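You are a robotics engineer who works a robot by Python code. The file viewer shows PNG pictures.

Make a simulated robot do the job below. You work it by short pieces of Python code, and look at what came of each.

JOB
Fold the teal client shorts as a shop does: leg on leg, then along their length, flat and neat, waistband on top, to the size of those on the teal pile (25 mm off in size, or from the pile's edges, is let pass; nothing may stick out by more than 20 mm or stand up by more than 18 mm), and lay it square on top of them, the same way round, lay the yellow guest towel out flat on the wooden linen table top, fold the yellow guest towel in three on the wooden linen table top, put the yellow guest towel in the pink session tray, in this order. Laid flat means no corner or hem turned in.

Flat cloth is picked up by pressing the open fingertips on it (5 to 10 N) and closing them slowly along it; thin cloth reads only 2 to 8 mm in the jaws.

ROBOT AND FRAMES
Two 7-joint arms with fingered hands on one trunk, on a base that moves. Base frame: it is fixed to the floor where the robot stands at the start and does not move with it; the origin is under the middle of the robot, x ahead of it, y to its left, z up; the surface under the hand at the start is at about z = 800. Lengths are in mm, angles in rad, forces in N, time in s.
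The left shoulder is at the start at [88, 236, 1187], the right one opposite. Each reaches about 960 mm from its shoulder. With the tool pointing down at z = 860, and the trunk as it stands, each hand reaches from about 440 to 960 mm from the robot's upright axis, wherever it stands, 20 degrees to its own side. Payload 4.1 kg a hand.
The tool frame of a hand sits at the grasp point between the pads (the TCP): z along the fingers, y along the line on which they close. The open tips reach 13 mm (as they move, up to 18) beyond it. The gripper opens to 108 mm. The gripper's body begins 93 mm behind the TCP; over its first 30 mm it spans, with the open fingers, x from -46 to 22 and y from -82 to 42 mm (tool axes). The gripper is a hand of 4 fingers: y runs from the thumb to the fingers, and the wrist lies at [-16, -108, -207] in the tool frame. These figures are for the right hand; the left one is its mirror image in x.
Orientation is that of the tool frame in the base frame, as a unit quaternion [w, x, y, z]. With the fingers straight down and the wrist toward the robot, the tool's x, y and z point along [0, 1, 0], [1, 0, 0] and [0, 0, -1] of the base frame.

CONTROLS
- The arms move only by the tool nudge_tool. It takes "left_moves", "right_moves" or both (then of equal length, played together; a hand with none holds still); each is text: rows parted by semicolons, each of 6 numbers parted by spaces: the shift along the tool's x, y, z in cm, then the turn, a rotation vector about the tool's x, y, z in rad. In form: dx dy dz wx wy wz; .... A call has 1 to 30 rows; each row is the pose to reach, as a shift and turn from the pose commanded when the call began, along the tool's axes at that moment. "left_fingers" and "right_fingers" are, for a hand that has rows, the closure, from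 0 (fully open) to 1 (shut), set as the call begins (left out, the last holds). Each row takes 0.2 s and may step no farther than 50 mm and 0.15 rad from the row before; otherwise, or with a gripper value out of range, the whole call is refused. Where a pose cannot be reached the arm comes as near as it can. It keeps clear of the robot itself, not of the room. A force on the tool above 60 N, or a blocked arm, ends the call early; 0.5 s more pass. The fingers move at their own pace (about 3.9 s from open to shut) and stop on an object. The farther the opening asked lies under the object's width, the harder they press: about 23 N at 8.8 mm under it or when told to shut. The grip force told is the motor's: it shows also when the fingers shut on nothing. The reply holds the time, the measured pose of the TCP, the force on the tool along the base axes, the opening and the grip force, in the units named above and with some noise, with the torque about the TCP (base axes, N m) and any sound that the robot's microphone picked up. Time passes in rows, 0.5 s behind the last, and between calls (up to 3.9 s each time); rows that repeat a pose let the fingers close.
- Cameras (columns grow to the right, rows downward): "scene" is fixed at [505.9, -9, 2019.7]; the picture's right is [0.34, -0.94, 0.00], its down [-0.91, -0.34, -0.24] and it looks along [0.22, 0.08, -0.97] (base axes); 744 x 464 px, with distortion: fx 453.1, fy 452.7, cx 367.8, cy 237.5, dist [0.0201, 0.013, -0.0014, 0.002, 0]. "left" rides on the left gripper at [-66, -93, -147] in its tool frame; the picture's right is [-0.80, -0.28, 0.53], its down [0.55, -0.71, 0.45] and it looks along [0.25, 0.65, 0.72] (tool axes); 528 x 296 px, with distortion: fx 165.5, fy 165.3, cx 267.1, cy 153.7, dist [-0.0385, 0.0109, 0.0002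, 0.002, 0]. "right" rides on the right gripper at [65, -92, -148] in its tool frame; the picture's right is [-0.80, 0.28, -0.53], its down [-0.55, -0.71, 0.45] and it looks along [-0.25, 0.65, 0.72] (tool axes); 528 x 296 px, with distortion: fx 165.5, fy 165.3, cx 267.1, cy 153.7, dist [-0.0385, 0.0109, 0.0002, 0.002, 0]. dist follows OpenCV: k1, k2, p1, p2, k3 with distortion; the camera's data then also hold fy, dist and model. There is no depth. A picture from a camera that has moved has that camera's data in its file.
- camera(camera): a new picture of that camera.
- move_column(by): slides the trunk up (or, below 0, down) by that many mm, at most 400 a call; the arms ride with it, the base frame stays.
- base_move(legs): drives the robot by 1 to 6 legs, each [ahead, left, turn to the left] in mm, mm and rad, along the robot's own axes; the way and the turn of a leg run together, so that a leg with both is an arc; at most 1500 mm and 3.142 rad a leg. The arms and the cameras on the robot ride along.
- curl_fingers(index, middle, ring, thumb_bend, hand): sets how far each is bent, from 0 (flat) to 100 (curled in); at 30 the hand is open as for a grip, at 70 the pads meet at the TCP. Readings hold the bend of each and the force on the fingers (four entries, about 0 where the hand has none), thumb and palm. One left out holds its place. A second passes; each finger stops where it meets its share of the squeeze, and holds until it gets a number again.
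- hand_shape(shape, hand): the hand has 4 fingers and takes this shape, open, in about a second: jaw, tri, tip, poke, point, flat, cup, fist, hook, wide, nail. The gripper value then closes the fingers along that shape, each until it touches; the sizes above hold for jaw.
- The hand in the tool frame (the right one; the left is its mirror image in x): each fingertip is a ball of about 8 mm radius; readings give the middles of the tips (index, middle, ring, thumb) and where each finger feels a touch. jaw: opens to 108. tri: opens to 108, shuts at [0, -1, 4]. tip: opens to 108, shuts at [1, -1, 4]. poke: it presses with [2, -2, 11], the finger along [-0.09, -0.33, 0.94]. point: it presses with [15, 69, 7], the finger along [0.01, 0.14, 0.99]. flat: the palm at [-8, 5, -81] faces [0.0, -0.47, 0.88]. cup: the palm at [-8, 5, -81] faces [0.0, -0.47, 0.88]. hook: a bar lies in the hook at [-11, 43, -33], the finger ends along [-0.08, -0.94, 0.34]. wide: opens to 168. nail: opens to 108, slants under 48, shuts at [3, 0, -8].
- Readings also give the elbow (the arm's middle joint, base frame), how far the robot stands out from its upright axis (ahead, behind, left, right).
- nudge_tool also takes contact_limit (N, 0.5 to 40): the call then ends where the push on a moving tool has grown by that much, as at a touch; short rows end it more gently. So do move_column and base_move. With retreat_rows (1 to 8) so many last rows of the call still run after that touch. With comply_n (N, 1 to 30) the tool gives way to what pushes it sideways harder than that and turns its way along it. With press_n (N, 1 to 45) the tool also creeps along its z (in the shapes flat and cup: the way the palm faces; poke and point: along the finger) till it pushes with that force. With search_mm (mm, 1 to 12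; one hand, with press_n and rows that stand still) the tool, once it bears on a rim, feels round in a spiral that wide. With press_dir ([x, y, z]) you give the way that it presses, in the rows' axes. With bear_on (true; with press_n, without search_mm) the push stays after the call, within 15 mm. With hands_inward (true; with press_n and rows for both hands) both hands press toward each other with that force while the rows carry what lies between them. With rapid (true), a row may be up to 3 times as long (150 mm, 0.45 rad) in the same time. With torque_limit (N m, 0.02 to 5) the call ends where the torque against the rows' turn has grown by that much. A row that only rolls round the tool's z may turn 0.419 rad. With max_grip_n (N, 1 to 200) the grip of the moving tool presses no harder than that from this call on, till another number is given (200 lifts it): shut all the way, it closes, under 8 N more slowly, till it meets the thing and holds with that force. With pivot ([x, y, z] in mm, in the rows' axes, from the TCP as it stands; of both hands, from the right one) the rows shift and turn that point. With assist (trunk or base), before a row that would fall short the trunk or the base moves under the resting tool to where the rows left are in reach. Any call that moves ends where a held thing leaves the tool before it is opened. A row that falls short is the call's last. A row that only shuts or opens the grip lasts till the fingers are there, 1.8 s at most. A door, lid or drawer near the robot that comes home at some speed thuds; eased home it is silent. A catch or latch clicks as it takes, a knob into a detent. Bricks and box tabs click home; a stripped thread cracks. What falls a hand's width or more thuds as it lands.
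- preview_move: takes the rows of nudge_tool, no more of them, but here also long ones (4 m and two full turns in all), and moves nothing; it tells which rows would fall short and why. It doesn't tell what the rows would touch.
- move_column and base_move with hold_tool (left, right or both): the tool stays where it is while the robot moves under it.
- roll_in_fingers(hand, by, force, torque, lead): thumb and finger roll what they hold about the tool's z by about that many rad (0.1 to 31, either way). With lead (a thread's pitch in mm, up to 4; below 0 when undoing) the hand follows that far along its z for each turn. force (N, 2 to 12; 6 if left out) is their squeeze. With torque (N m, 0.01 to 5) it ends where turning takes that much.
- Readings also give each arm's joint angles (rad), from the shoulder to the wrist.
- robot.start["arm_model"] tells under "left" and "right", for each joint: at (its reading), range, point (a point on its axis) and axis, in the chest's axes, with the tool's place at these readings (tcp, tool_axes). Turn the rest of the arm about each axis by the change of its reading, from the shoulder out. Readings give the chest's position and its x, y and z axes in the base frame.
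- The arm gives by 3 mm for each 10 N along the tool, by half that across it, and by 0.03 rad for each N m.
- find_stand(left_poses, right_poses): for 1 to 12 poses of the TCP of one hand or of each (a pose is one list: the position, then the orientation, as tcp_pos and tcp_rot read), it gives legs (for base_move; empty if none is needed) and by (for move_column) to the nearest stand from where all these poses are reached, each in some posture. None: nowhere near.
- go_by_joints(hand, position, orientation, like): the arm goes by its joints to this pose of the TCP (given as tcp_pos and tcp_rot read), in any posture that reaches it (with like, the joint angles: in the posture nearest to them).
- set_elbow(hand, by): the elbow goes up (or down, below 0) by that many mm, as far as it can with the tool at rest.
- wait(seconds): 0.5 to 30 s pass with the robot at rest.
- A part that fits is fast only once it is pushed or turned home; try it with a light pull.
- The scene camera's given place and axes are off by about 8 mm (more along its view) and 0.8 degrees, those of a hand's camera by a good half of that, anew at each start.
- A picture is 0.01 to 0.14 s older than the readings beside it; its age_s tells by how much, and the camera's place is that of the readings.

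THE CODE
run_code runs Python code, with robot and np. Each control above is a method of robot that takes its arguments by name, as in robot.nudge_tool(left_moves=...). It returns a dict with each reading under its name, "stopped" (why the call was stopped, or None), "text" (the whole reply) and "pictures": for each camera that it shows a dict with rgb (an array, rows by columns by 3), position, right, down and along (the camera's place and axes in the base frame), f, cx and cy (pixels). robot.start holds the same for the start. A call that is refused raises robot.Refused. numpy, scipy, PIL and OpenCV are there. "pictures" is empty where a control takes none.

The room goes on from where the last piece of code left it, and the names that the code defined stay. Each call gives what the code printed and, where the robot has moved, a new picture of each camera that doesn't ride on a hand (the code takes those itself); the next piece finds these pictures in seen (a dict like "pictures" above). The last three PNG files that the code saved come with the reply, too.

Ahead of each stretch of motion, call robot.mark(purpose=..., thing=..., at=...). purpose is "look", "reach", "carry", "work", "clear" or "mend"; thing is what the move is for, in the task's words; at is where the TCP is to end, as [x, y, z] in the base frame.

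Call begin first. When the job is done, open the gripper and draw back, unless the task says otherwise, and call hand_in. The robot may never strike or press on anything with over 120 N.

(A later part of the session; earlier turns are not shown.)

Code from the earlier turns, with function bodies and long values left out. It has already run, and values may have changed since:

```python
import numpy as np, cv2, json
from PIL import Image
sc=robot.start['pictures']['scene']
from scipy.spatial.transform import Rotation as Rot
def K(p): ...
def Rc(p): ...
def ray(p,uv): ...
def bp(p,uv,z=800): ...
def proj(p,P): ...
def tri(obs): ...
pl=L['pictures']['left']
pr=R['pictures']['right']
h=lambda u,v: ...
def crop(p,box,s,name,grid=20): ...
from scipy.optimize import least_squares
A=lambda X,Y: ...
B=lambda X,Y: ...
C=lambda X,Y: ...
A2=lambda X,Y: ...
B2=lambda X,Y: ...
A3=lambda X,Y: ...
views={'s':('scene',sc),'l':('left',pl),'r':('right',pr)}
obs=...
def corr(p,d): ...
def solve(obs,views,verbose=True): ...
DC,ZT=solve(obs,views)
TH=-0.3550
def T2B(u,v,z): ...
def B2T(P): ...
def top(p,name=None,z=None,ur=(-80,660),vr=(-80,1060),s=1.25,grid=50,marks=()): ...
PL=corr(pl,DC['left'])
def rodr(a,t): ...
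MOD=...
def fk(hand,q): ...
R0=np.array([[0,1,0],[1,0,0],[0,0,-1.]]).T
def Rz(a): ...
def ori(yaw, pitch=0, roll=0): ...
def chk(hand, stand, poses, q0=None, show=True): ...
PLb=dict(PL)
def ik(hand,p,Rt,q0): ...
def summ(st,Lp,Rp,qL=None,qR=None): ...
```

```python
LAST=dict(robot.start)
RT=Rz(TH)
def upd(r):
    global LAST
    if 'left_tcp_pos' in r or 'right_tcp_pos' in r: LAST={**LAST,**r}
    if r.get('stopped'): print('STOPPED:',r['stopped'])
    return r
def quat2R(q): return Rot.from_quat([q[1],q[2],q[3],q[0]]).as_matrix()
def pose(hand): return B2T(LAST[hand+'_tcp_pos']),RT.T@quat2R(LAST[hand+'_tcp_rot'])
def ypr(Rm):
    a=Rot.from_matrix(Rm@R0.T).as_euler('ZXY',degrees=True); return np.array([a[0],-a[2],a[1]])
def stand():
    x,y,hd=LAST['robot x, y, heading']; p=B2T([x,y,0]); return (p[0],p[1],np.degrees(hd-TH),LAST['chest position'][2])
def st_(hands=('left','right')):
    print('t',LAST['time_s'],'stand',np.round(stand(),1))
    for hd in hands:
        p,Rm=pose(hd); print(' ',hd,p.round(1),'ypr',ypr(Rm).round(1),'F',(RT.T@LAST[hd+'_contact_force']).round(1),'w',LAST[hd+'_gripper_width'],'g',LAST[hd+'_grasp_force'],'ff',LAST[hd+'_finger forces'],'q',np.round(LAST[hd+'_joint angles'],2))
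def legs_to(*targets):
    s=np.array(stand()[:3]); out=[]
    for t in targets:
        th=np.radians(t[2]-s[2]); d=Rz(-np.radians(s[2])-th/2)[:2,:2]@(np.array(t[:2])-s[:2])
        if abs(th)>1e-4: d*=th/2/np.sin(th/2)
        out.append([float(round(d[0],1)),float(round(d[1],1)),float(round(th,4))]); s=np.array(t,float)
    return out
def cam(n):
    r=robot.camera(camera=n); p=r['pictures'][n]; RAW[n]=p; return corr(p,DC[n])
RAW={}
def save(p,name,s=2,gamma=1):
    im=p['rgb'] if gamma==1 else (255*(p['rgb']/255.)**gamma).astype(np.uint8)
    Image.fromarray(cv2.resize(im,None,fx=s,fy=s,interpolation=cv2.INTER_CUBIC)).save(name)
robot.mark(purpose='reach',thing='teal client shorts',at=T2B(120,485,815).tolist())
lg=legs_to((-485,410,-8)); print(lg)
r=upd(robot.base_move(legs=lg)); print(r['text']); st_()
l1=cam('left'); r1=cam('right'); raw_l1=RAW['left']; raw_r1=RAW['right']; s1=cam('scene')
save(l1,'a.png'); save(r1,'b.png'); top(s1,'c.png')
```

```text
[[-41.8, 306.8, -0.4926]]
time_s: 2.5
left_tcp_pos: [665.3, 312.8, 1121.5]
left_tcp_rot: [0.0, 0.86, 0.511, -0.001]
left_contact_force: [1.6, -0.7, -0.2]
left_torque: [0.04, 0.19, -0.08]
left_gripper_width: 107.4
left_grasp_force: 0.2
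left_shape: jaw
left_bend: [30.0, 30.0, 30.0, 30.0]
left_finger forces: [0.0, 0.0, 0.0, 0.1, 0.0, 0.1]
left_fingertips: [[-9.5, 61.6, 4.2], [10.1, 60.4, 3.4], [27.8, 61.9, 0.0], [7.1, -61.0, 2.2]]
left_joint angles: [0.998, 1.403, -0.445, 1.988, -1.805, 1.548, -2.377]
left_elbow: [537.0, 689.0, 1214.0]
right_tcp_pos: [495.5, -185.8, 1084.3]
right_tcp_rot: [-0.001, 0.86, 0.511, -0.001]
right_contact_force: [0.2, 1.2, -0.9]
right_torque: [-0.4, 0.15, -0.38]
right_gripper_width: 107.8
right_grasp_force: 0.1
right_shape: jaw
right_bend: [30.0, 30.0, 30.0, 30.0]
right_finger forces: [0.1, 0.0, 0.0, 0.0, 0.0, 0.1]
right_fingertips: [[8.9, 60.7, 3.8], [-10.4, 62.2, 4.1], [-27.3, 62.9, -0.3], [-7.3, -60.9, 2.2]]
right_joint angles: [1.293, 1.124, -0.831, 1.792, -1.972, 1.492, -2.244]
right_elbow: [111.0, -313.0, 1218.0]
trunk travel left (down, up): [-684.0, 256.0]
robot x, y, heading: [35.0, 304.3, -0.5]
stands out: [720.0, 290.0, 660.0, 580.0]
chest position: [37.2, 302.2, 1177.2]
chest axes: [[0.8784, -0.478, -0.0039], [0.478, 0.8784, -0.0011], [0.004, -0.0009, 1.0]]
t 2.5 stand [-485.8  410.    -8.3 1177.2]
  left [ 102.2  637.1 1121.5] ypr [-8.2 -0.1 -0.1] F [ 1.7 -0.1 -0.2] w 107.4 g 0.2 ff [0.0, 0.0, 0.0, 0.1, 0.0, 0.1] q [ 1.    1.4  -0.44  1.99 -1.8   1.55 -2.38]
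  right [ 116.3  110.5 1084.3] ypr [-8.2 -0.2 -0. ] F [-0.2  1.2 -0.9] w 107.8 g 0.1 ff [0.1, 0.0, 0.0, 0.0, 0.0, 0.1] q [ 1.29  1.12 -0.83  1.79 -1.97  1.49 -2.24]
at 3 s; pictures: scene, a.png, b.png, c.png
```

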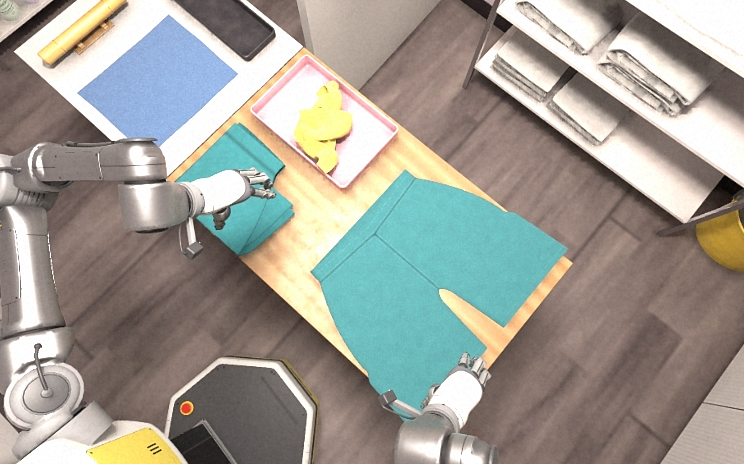

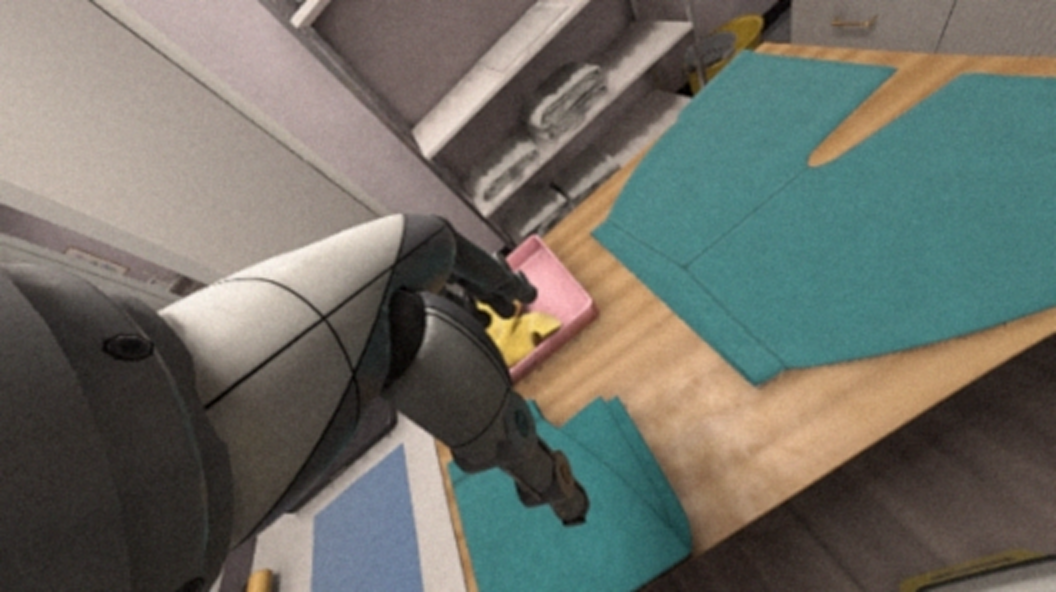

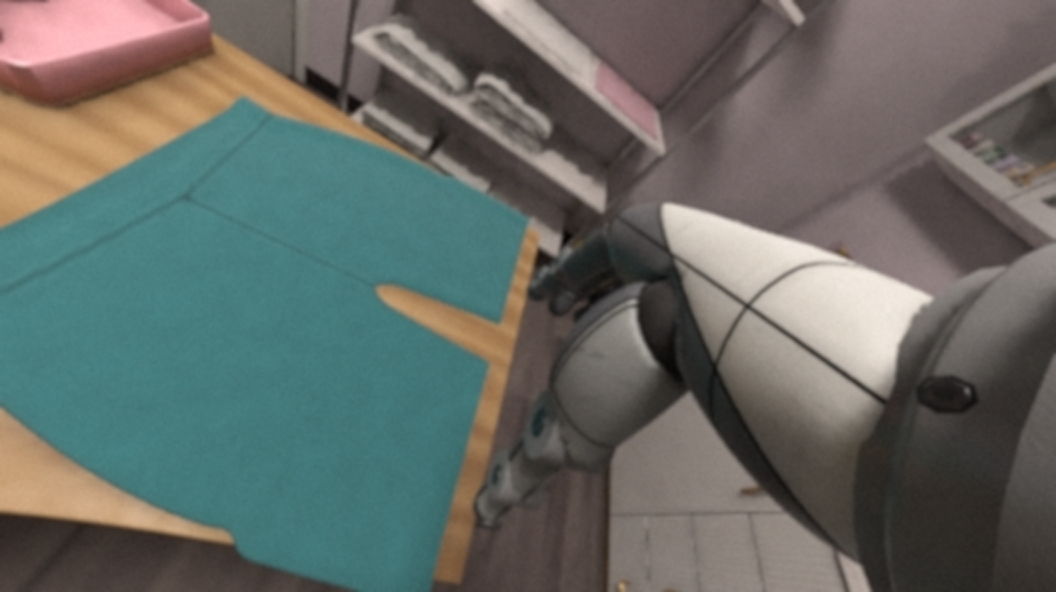

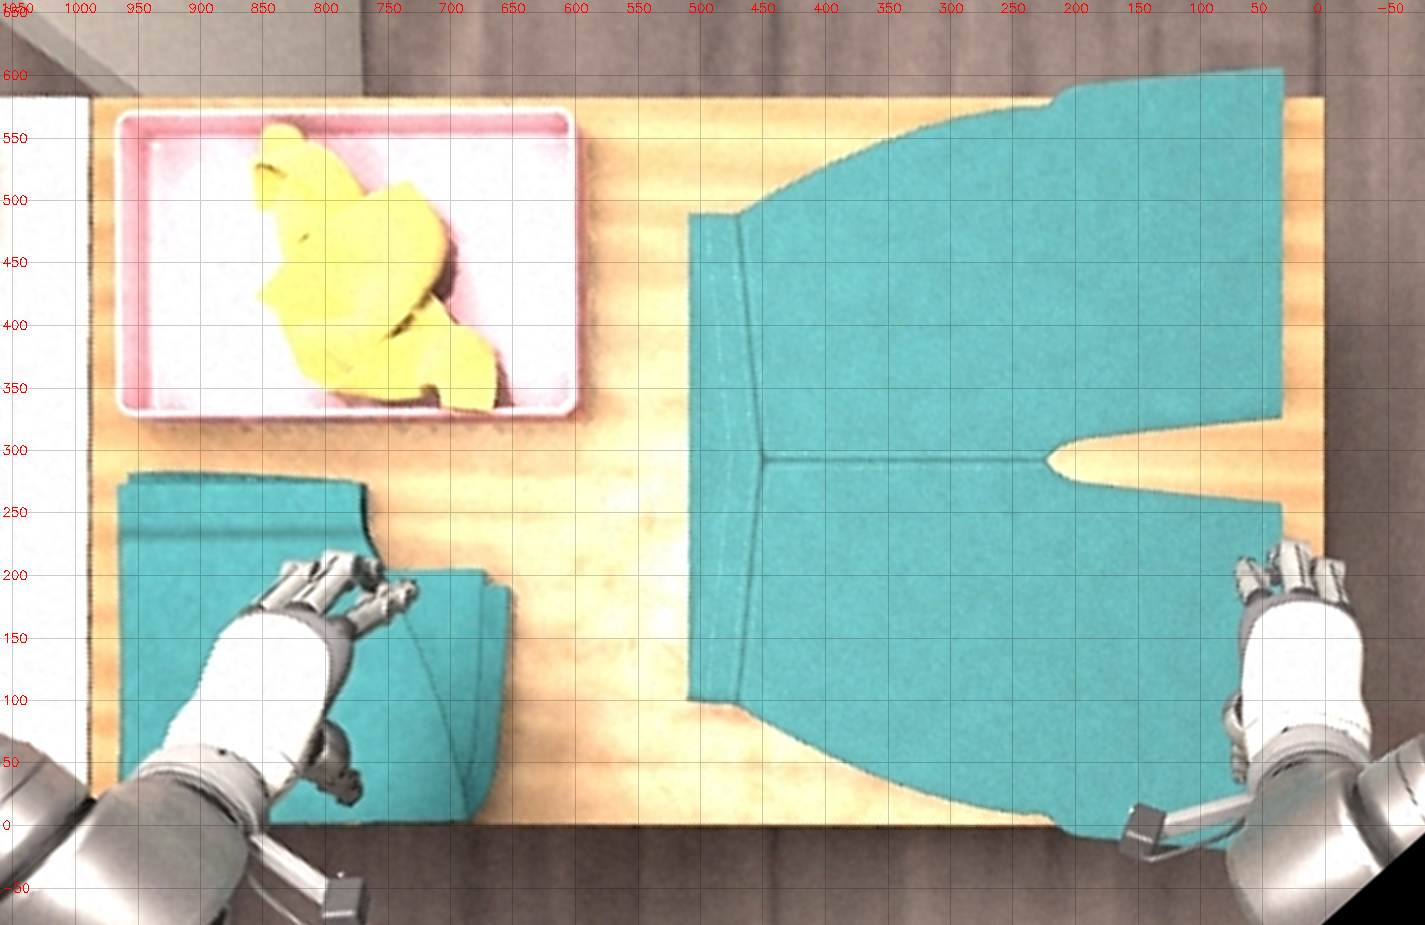

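```python
from scipy import ndimage as ndi
def tealness(rgb):
    f=rgb.astype(np.float32); return (f[...,1]-f[...,0])/(f.sum(-1)/3+20)
def sdf(p,s=4):
    f=cv2.resize(p['rgb'].astype(np.float32),None,fx=s,fy=s,interpolation=cv2.INTER_CUBIC)
    f=cv2.GaussianBlur(f,(0,0),1.5)
    d=f[...,1]-f[...,0]
    d0=cv2.GaussianBlur(p['rgb'][...,1].astype(np.float32)-p['rgb'][...,0],(0,0),.8)
    hi=cv2.resize(cv2.dilate(d0,np.ones((9,9))),None,fx=s,fy=s); lo=cv2.resize(cv2.erode(d0,np.ones((9,9))),None,fx=s,fy=s)
    th=np.where((hi-lo>40),(hi+lo)/2,15); m=(d>th)&(d>-5)
    return (ndi.distance_transform_edt(~m)-ndi.distance_transform_edt(m))/s,m
raw_s1=RAW['scene']
sd,m=sdf(raw_s1)
cs=max(cv2.findContours(m.astype(np.uint8),cv2.RETR_LIST,cv2.CHAIN_APPROX_NONE)[0],key=cv2.contourArea)[::12,0]
uvs=(cs+.5)/4-.5
Pt=B2T(bp(s1,uvs,ZT+3)); keep=(Pt[:,0]>25)&(Pt[:,0]<555)&~((Pt[:,1]<80)&(Pt[:,0]<245))
uvs=uvs[keep]; print(len(uvs))
hv=[('left',pl),('right',pr),('left',raw_l1),('right',raw_r1)]
SD=[sdf(p)[0] for c,p in hv]
def samp(a,uv,s=4): return ndi.map_coordinates(a,[(uv[:,1]+.5)*s-.5,(uv[:,0]+.5)*s-.5],order=1,mode='nearest')
P0=bp(s1,uvs,ZT+3); vis=[]
for (c,p),a in zip(hv,SD):
    uv=proj(corr(p,DC[c]),P0); v=(uv[:,0]>4)&(uv[:,0]<523)&(uv[:,1]>4)&(uv[:,1]<291)&(abs(samp(a,uv))<4); vis.append(v); print(v.sum(),samp(a,uv)[v].std().round(2))
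cams=['scene','left','right']
X0=np.array([tri([(corr(views[v][1],DC[views[v][0]]),np.array(uv)) for v,uv in o.items()])[0] for g,o in obs])
def res2(x):
    D={c:x[6*i:6*i+6] for i,c in enumerate(cams)}; zz=dict(cloth=x[18]+3,rim=x[19],tbl=x[18]); X=x[21:].reshape(-1,3)
    r=[D['scene'][:3]/[6,6,10],D['scene'][3:]/0.010,D['left'][:3]/3,D['left'][3:]/0.005,D['right'][:3]/3,D['right'][3:]/0.005,[(x[18]-800)/8,x[20]/.3]]
    pc={v:corr(p,D[c]) for v,(c,p) in views.items()}
    for (g,o),P in zip(obs,X):
        for v,uv in o.items(): r.append((proj(pc[v],P)[0]-uv)/0.5)
        if g: r.append([(P[2]-zz[g])/1.5])
    P=bp(pc['s'],uvs,x[18]+3)
    for (c,p),a,v in zip(hv,SD,vis): r.append((samp(a,proj(corr(p,D[c]),P[v]))-x[20])/1.2)
    return np.concatenate(r)
x0=np.r_[DC['scene'],DC['left'],DC['right'],ZT,844,0,X0.ravel()]
scl=np.r_[[1,1,1,.002,.002,.002]*3,1,1,.1,np.ones(X0.size)]
s=least_squares(lambda y:res2(x0+y*scl),np.zeros(len(x0)),loss='soft_l1',diff_step=None); x=x0+s.x*scl
print(x[:18].reshape(3,6).round(4),x[18:21]); print((s.fun[-sum(v.sum() for v in vis):]*1.2).std())
DC={c:x[6*i:6*i+6] for i,c in enumerate(cams)}; ZT=x[18]
S=corr(sc,DC['scene']); cn=bp(S,[A3(58,511),A2(443,43),A(1111,432),A(555,1133)],ZT); print(B2T(cn).round(1))
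def tips(hand):
    return np.array(LAST[hand+'_tcp_pos'])+np.array(LAST[hand+'_fingertips'])@quat2R(LAST[hand+'_tcp_rot']).T
def overlay(p,P,box,s,name,rad=8,gamma=1):
    x0,y0,x1,y1=box
    im=cv2.resize((255*(p['rgb'][y0:y1,x0:x1]/255.)**gamma).astype(np.uint8),None,fx=s,fy=s,interpolation=cv2.INTER_CUBIC).copy()
    for X in np.array(P).reshape(-1,3):
        uv=proj(p,X)[0]; d=np.dot(X-p['position'],p['along'])
        cv2.circle(im,(int((uv[0]-x0+.5)*s),int((uv[1]-y0+.5)*s)),max(2,int(rad*p['f']/d*s)),(255,0,255),1)
    Image.fromarray(im).save(name)
overlay(corr(raw_s1,DC['scene']),tips('left'),(170,150,300,270),7,'a.png')
overlay(corr(raw_l1,DC['left']),tips('left'),(200,100,330,280),6,'b.png',gamma=.6)
overlay(corr(raw_r1,DC['right']),tips('right'),(210,100,340,280),6,'c.png',gamma=.6)
```

```text
148
100 0.42
107 0.67
145 1.03
124 1.07
[[ 2.8968  3.0056  6.6638  0.0113 -0.0012  0.0147]
 [-2.982  -0.9122  1.0824 -0.0002  0.0043  0.0006]
 [ 5.8898  0.0079  4.3041 -0.0013 -0.0072 -0.0107]] [801.44871692 844.98220371  -0.12706964]
0.4539481934122919
[[  7.5 998.1 801.4]
 [596.3 996.3 801.4]
 [592.5  -1.  801.4]
 [  4.   -0.1 801.4]]
at 3 s; pictures: a.png, b.png, c.png
```

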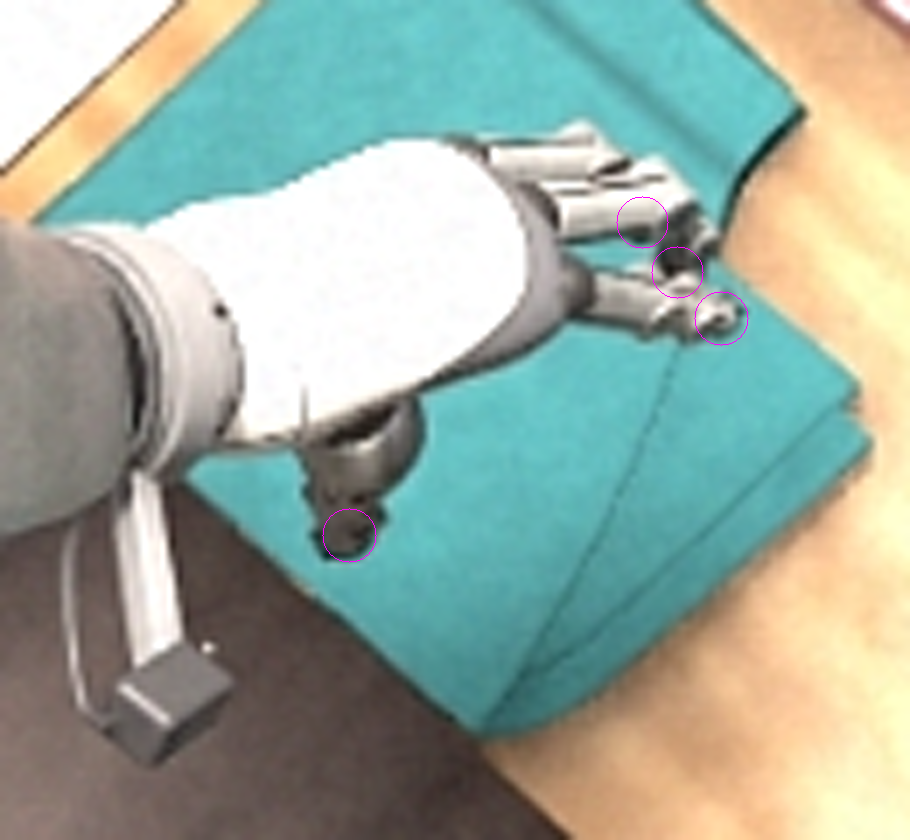

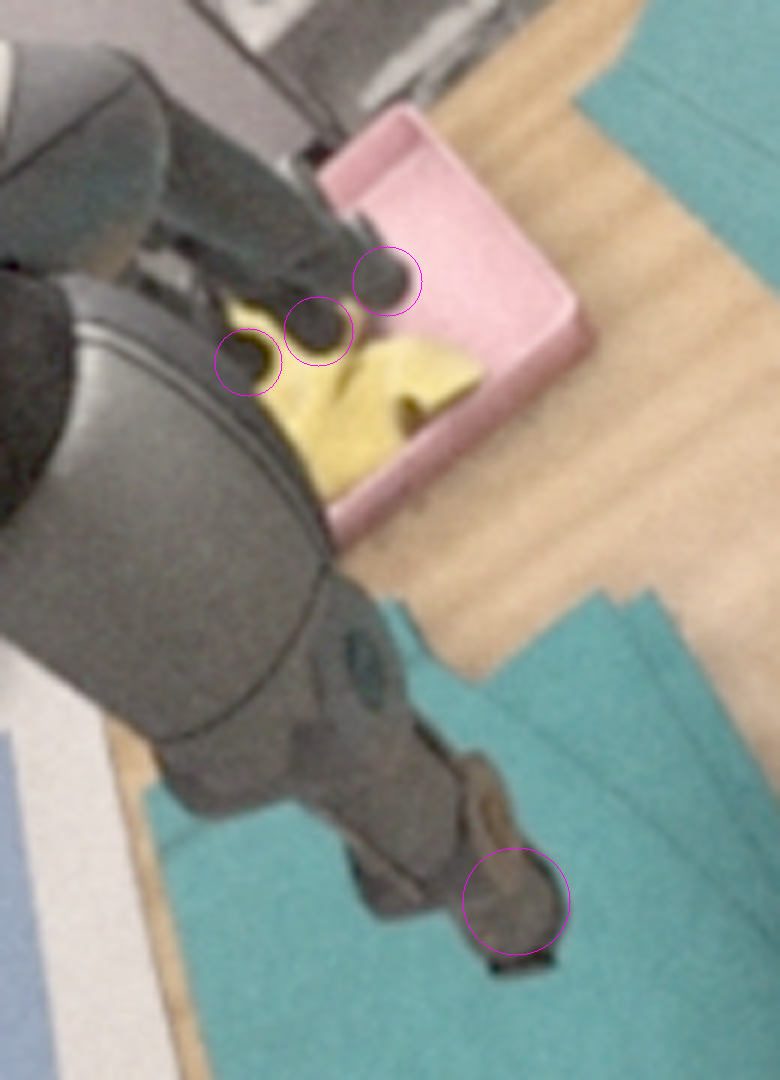

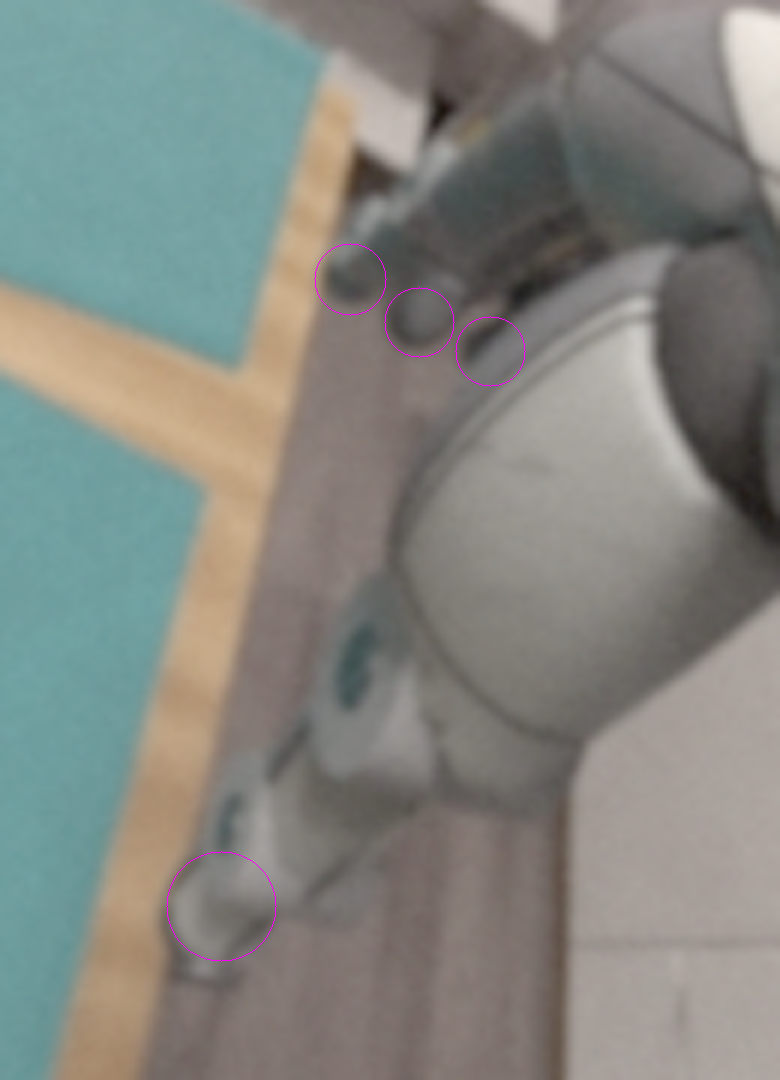

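```python
O=cn[3,:2].copy(); TH=-0.3580; U=np.array([np.cos(TH),np.sin(TH)]); V=np.array([-np.sin(TH),np.cos(TH)]); RT=Rz(TH)
print(B2T(cn).round(1)); st_()
S0=corr(sc,DC['scene']); S1=corr(raw_s1,DC['scene'])
for k,v in dict(wmid=A(320,317),wfar=A(441,58),wnear=A(62,466),crotch=A(577,537),hemnear=A(489,1121),hemfar=A(1091,374)).items(): print(k,B2T(bp(S0,[v],ZT+3))[0].round(1))
for k,v in dict(p1=A3(808,395),p2=A3(857,633),p3=A3(866,680),p4=A3(513,140),p5=A3(537,136),p6=A3(110,537),p7=A3(533,925)).items(): print(k,B2T(bp(S0,[v],ZT+22))[0].round(1))
top(S0,'a.png',ur=(-60,160),vr=(-20,560),s=2.4,grid=20)
top(corr(raw_r1,DC['right']),'b.png',ur=(-60,160),vr=(-20,560),s=2.4,grid=20)
top(corr(raw_l1,DC['left']),'c.png',ur=(-60,160),vr=(-20,560),s=2.4,grid=20)
```

```text
[[  0.5 998.2 801.4]
 [589.3 998.2 801.4]
 [588.5   0.9 801.4]
 [  0.    0.  801.4]]
t 2.5 stand [-491.   408.6   -8.1 1177.2]
  left [  96.3  637.4 1121.5] ypr [-8.1 -0.1 -0.1] F [ 1.7 -0.1 -0.2] w 107.4 g 0.2 ff [0.0, 0.0, 0.0, 0.1, 0.0, 0.1] q [ 1.    1.4  -0.44  1.99 -1.8   1.55 -2.38]
  right [ 112.   110.9 1084.3] ypr [-8.1 -0.2 -0. ] F [-0.2  1.2 -0.9] w 107.8 g 0.1 ff [0.1, 0.0, 0.0, 0.0, 0.0, 0.1] q [ 1.29  1.12 -0.83  1.79 -1.97  1.49 -2.24]
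wmid [294.7 452.3 804.4]
wfar [493.4 512.8 804.4]
wnear [102.1 514.  804.4]
crotch [294.8 224.4 804.4]
hemnear [-21.7  35.6 804.4]
hemfar [610.9  35.  804.4]
p1 [271.3 768.2 823.4]
p2 [202.6 671.3 823.4]
p3 [189.2 652.9 823.4]
p4 [271.3 962.  823.4]
p5 [280.3 955.  823.4]
p6 [  8.8 958.2 823.4]
p7 [  8.8 685.2 823.4]
at 3 s; pictures: a.png, b.png, c.png
```

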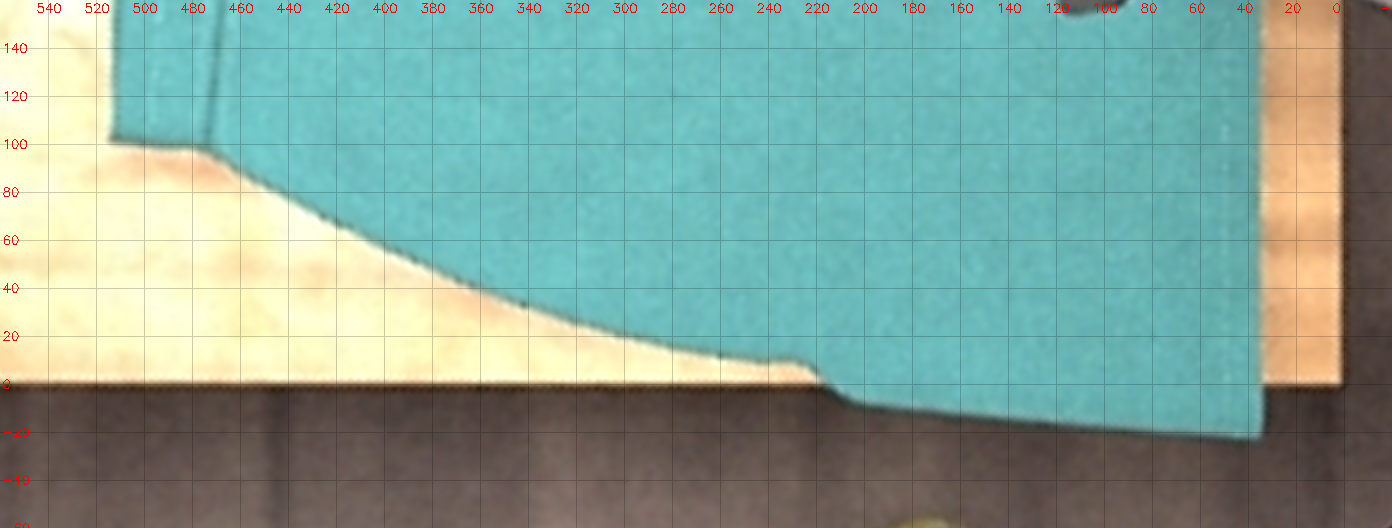

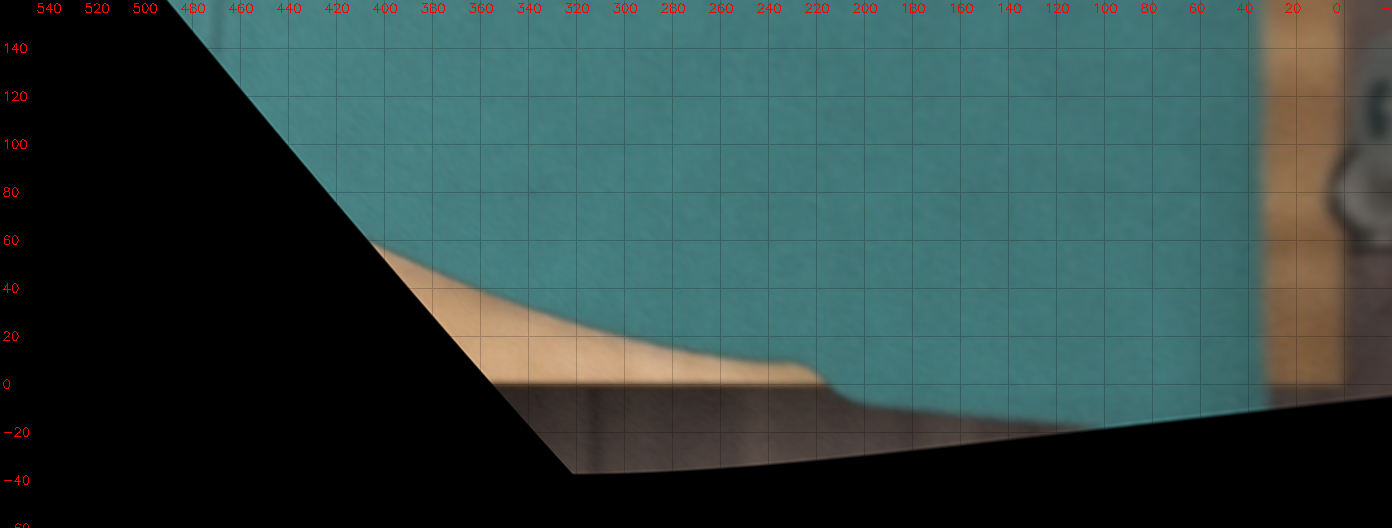

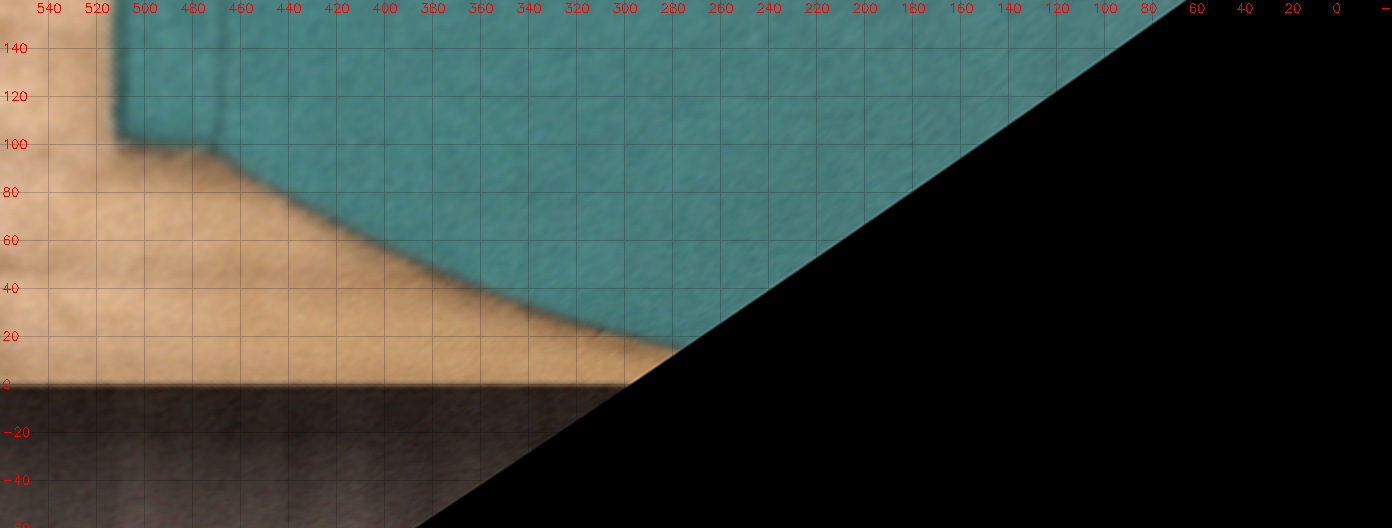

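```python
from scipy.interpolate import PchipInterpolator, CubicSpline
def cur6(hand):
    p,Rm=pose(hand); return np.r_[p,ypr(Rm)]
def full(w): return np.r_[w,np.zeros(6-len(w))].astype(float)
def traj(L=None,R=None,step=40,astep=.12,n=None,ease=True,lin=False):
    W={k:np.array([cur6(k)]+[full(x) for x in w]) for k,w in (('left',L),('right',R)) if w is not None}
    m=len(next(iter(W.values())))
    seg=np.max([[max(np.linalg.norm(w[i+1,:3]-w[i,:3])/step,np.linalg.norm(Rot.from_matrix(ori(*w[i+1,3:])@ori(*w[i,3:]).T).as_rotvec())/astep,1e-3) for i in range(m-1)] for w in W.values()],0)
    t=np.r_[0,np.cumsum(seg)]
    F={k:(PchipInterpolator(t,w) if not lin else (lambda s,w=w:np.array([np.interp(s,t,w[:,j]) for j in range(6)]).T)) for k,w in W.items()}
    N=n or max(1,int(np.ceil(t[-1]*(1.25 if ease else 1))))
    while True:
        s=np.arange(N+1)/N
        if ease and N>2:
            a=.2; vv=np.clip(np.minimum((np.arange(N)+.5)/N/a,(N-np.arange(N)-.5)/N/a),.15,1); s=np.r_[0,np.cumsum(vv)]/vv.sum()
        out={k:f(s*t[-1]) for k,f in F.items()}
        ok=all(np.linalg.norm(o[i+1,:3]-o[i,:3])<49 and np.linalg.norm(Rot.from_matrix(ori(*o[i+1,3:])@ori(*o[i,3:]).T).as_rotvec())<.147 for o in out.values() for i in range(N))
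        if ok: return {k:o[1:] for k,o in out.items()}
        N+=1
def rows(hand,P,ref=None):
    p0,Rm=pose(hand) if ref is None else (ref[:3],ori(*ref[3:]))
    return '; '.join(' '.join('%.4f'%x for x in np.r_[Rm.T@(w[:3]-p0)/10,Rot.from_matrix(Rm.T@ori(*w[3:])).as_rotvec()]) for w in P)
def prev(tr):
    n=len(next(iter(tr.values()))); idx=np.arange(n) if n<=30 else np.linspace(0,n-1,30).round().astype(int)
    r=robot.preview_move(**{k+'_moves':rows(k,P[idx]) for k,P in tr.items()}); print(n,'rows;',r['text']); return r
def run(tr,lw=None,rw=None,hold=0,show=True,**kw):
    tr={k:np.r_[P,np.repeat(P[-1:],hold,0)] for k,P in tr.items()}
    n=len(next(iter(tr.values())))
    for i in range(0,n,30):
        a={k+'_moves':rows(k,P[i:i+30]) for k,P in tr.items()}
        if i==0:
            if lw is not None: a['left_fingers']=float(np.clip(1-lw/108,0,1))
            if rw is not None: a['right_fingers']=float(np.clip(1-rw/108,0,1))
        r=upd(robot.nudge_tool(**a,**kw))
        if r.get('stopped'): break
    if show: st_(tuple(tr))
    return r
def mark(purpose,thing,w): robot.mark(purpose=purpose,thing=thing,at=[float(x) for x in T2B(*w[:3])])
Lw=[(118,520,960,-2,0),(130,487,835,0,0)]; Rw=[(-30,70,950,12,30),(-45,62,814,15,55)]
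tr=traj(Lw,Rw); prev(tr)
chk('right',stand(),[tuple(x.round()) for x in tr['right'][::2]]);
```

```text
12 rows; every row is in reach
left fingertips at the last pose, as now bent (base frame): [[696.0, 130.0, 832.0], [703.0, 148.0, 832.0], [710.0, 164.0, 836.0], [588.0, 188.0, 834.0]]
right fingertips at the last pose, as now bent (base frame): [[369.0, -172.0, 862.0], [367.0, -190.0, 863.0], [362.0, -208.0, 865.0], [296.0, -180.0, 763.0]]
right (np.float64(104.0), np.float64(109.0), np.float64(1081.0), np.float64(-7.0), np.float64(1.0), np.float64(-0.0)) err 0 0.00 q [ 1.66  1.25 -1.4   1.82 -1.81  1.16 -2.14] margin 0.69 elbow [ 332. -506.  136.] wrist [ 516. -231.  109.]
right (np.float64(48.0), np.float64(94.0), np.float64(1048.0), np.float64(1.0), np.float64(9.0), np.float64(-0.0)) err 0 0.00 q [ 1.54  1.44 -1.37  2.11 -2.    0.98 -2.08] margin 0.40 elbow [ 273. -554.  122.] wrist [ 439. -273.   58.]
right (np.float64(-4.0), np.float64(79.0), np.float64(1000.0), np.float64(8.0), np.float64(19.0), np.float64(-0.0)) err 0 0.00 q [ 0.8   1.55 -0.73  2.33 -2.28  0.87 -2.13] margin 0.18 elbow [ 198. -603.   35.] wrist [ 366. -320.  -17.]
right (np.float64(-31.0), np.float64(70.0), np.float64(946.0), np.float64(12.0), np.float64(31.0), np.float64(0.0)) err 0 0.00 q [-0.01  1.25 -0.07  2.36 -2.48  0.7  -2.46] margin 0.15 elbow [  95. -603. -121.] wrist [ 318. -354. -110.]
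right (np.float64(-41.0), np.float64(64.0), np.float64(882.0), np.float64(14.0), np.float64(43.0), np.float64(0.0)) err 0 0.00 q [-0.26  1.02 -0.05  2.23 -2.6   0.28 -2.72] margin 0.27 elbow [  17. -565. -199.] wrist [ 292. -376. -218.]
right (np.float64(-45.0), np.float64(62.0), np.float64(822.0), np.float64(15.0), np.float64(54.0), np.float64(0.0)) err 0 0.00 q [-0.3   0.91 -0.18  2.   -2.65 -0.16 -2.86] margin 0.15 elbow [  -6. -536. -234.] wrist [ 281. -386. -321.]
at 3 s; pictures: scene
```

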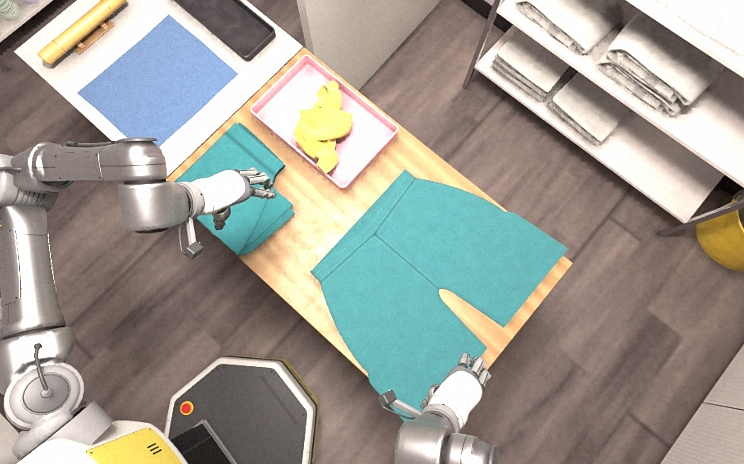

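```python
mark('reach','teal client shorts',Lw[-1])
r=run(traj(Lw,Rw,n=16),lw=36,rw=40)
print(LAST['left_fingertips'],LAST['right_fingertips']); print(B2T(tips('left')).round(1),B2T(tips('right')).round(1))
l=cam('left'); rr=cam('right'); s=cam('scene')
save(l,'a.png',gamma=.7); save(rr,'b.png',gamma=.7); top(s,'c.png',ur=(-160,260),vr=(-40,640),s=2,grid=20)
```

```text
t 6.8 stand [-491.   408.6   -8.1 1177.2]
  left [128.8 486.5 836.3] ypr [-0.  -0.   0.2] F [ 3.5  0.4 -0.5] w 36.4 g 0.0 ff [0.1, 0.1, 0.0, 0.1, 0.0, 0.0] q [ 0.87  0.86 -0.88  1.92 -2.52  1.48 -1.94]
  right [-46.8  61.1 814.5] ypr [15.  54.7  0. ] F [ 0.5 -0.6  0.8] w 39.5 g 0.1 ff [0.0, 0.0, 0.0, 0.0, 0.0, 0.1] q [-0.32  0.87 -0.15  2.02 -2.84 -0.16 -2.69]
[[-8.8, 25.6, 4.4], [9.9, 25.9, 4.2], [27.1, 25.7, -0.3], [2.2, -26.3, 2.6]] [[8.2, 27.1, 3.3], [-10.7, 28.3, 4.1], [-26.7, 27.3, 0.1], [-1.6, -28.0, 2.8]]
[[154.4 477.7 831.9]
 [154.7 496.4 832.1]
 [154.5 513.6 836.7]
 [102.5 488.7 833.7]] [[-31.2  73.8 834.7]
 [-25.   55.9 835.2]
 [-24.6  39.4 836.7]
 [-59.8  56.  790. ]]
at 7 s; pictures: scene, a.png, b.png, c.png
```

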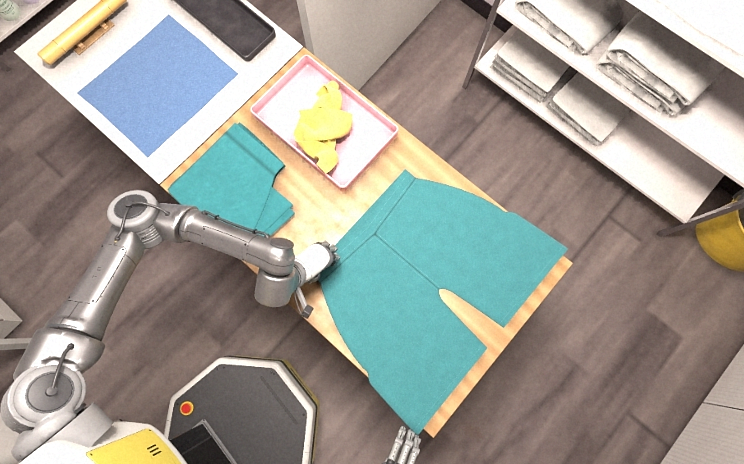

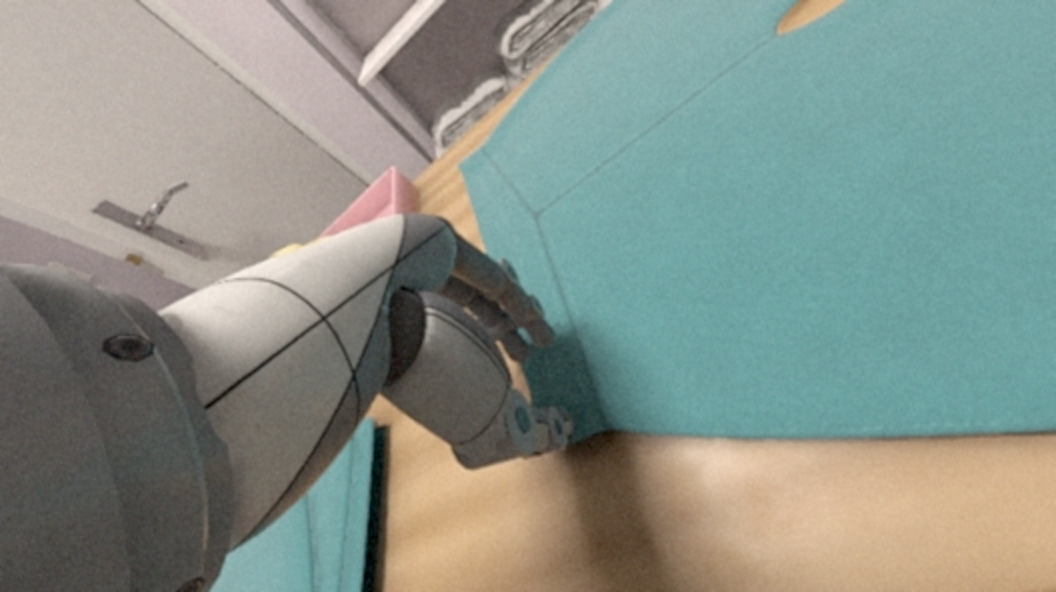

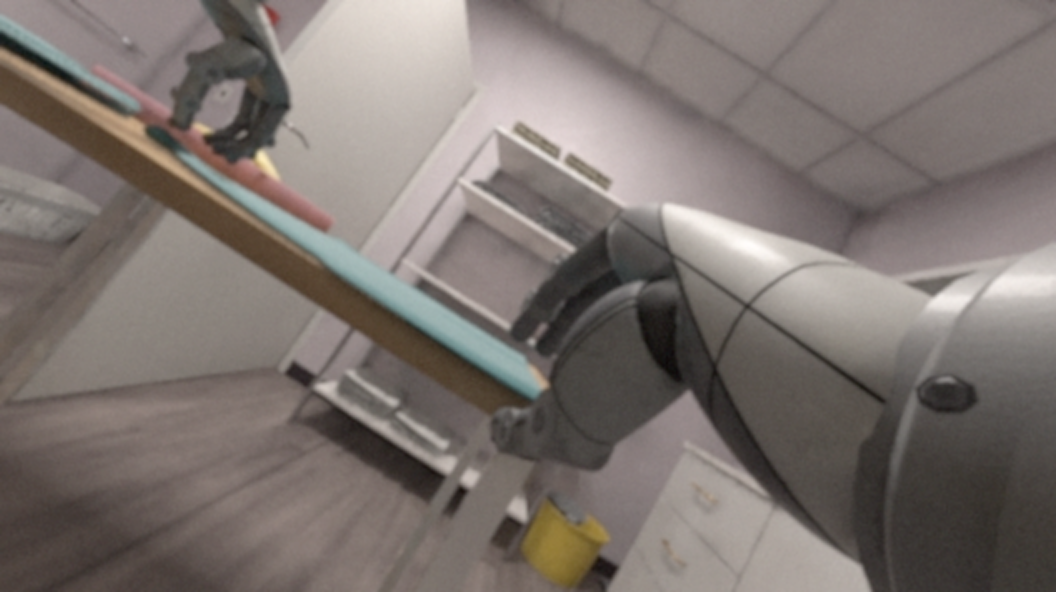

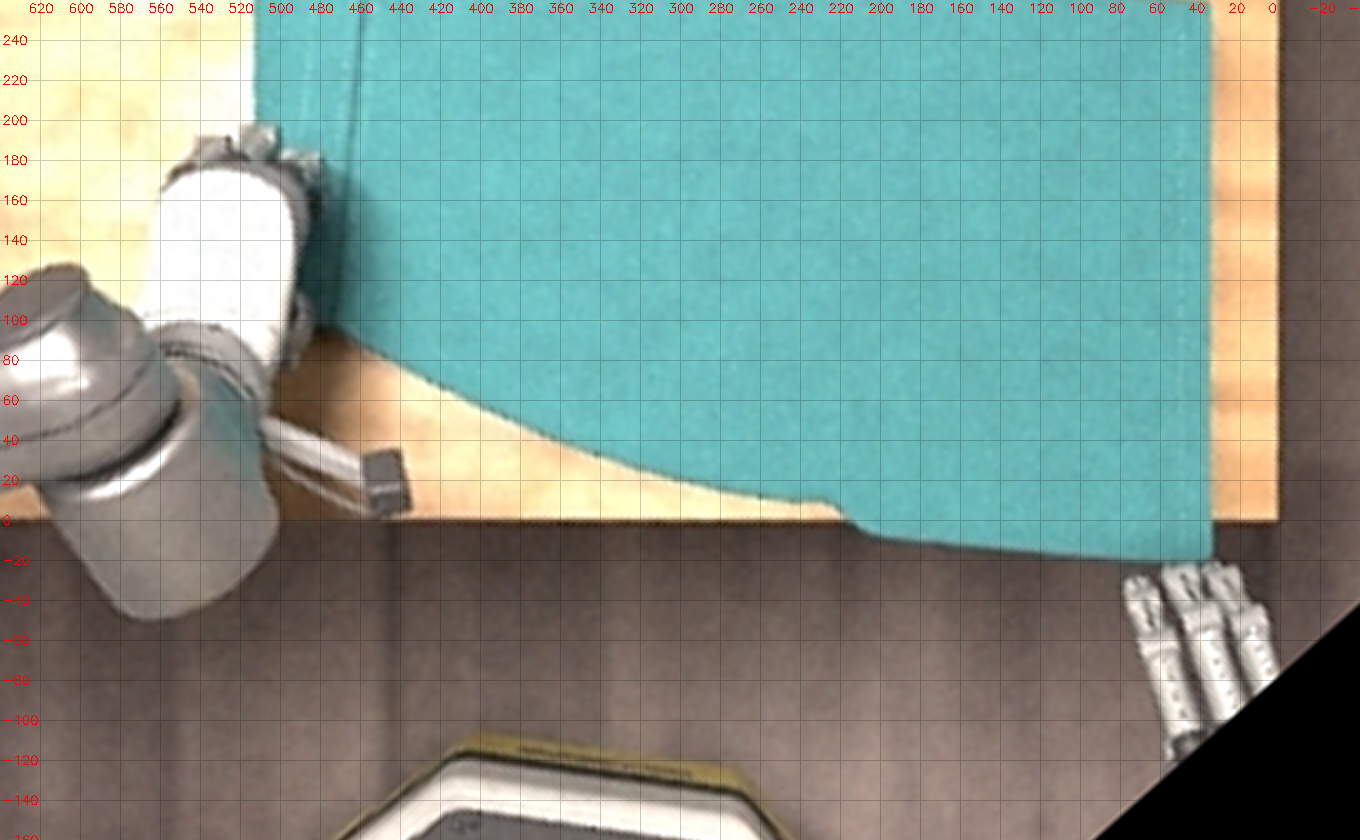

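```python
def lines(p,Ls,box,s,name,gamma=.7,P=None):
    x0,y0,x1,y1=box
    im=cv2.resize((255*(p['rgb'][y0:y1,x0:x1]/255.)**gamma).astype(np.uint8),None,fx=s,fy=s,interpolation=cv2.INTER_CUBIC).copy()
    for i,Ln in enumerate(Ls):
        Ln=np.array(Ln,float); t=np.linspace(0,len(Ln)-1,20*len(Ln)); Q=np.array([np.interp(t,np.arange(len(Ln)),Ln[:,j]) for j in range(3)]).T
        uv=proj(p,[T2B(*q) for q in Q]); uv=uv[uv[:,0]>-5000]
        cv2.polylines(im,[((uv-[x0,y0]+.5)*s).astype(np.int32)],False,[(255,0,255),(255,0,0),(0,0,255),(0,160,0)][i%4],1)
    if P is not None:
        for X in np.array(P).reshape(-1,3):
            uv=proj(p,X)[0]; d=np.dot(X-p['position'],p['along'])
            cv2.circle(im,(int((uv[0]-x0+.5)*s),int((uv[1]-y0+.5)*s)),max(2,int(8*p['f']/d*s)),(255,0,255),1)
    Image.fromarray(im).save(name)
lines(rr,[[(-21.7,34,ZT+2),(-8,205,ZT+2)],[(0,0,ZT),(0,600,ZT)],[(0,0,ZT-25),(0,600,ZT-25)]],(130,100,310,250),7,'a.png',P=tips('right'))
top(l,'b.png',ur=(40,240),vr=(380,580),s=4,grid=20)
```

```text
at 7 s; pictures: a.png, b.png
```

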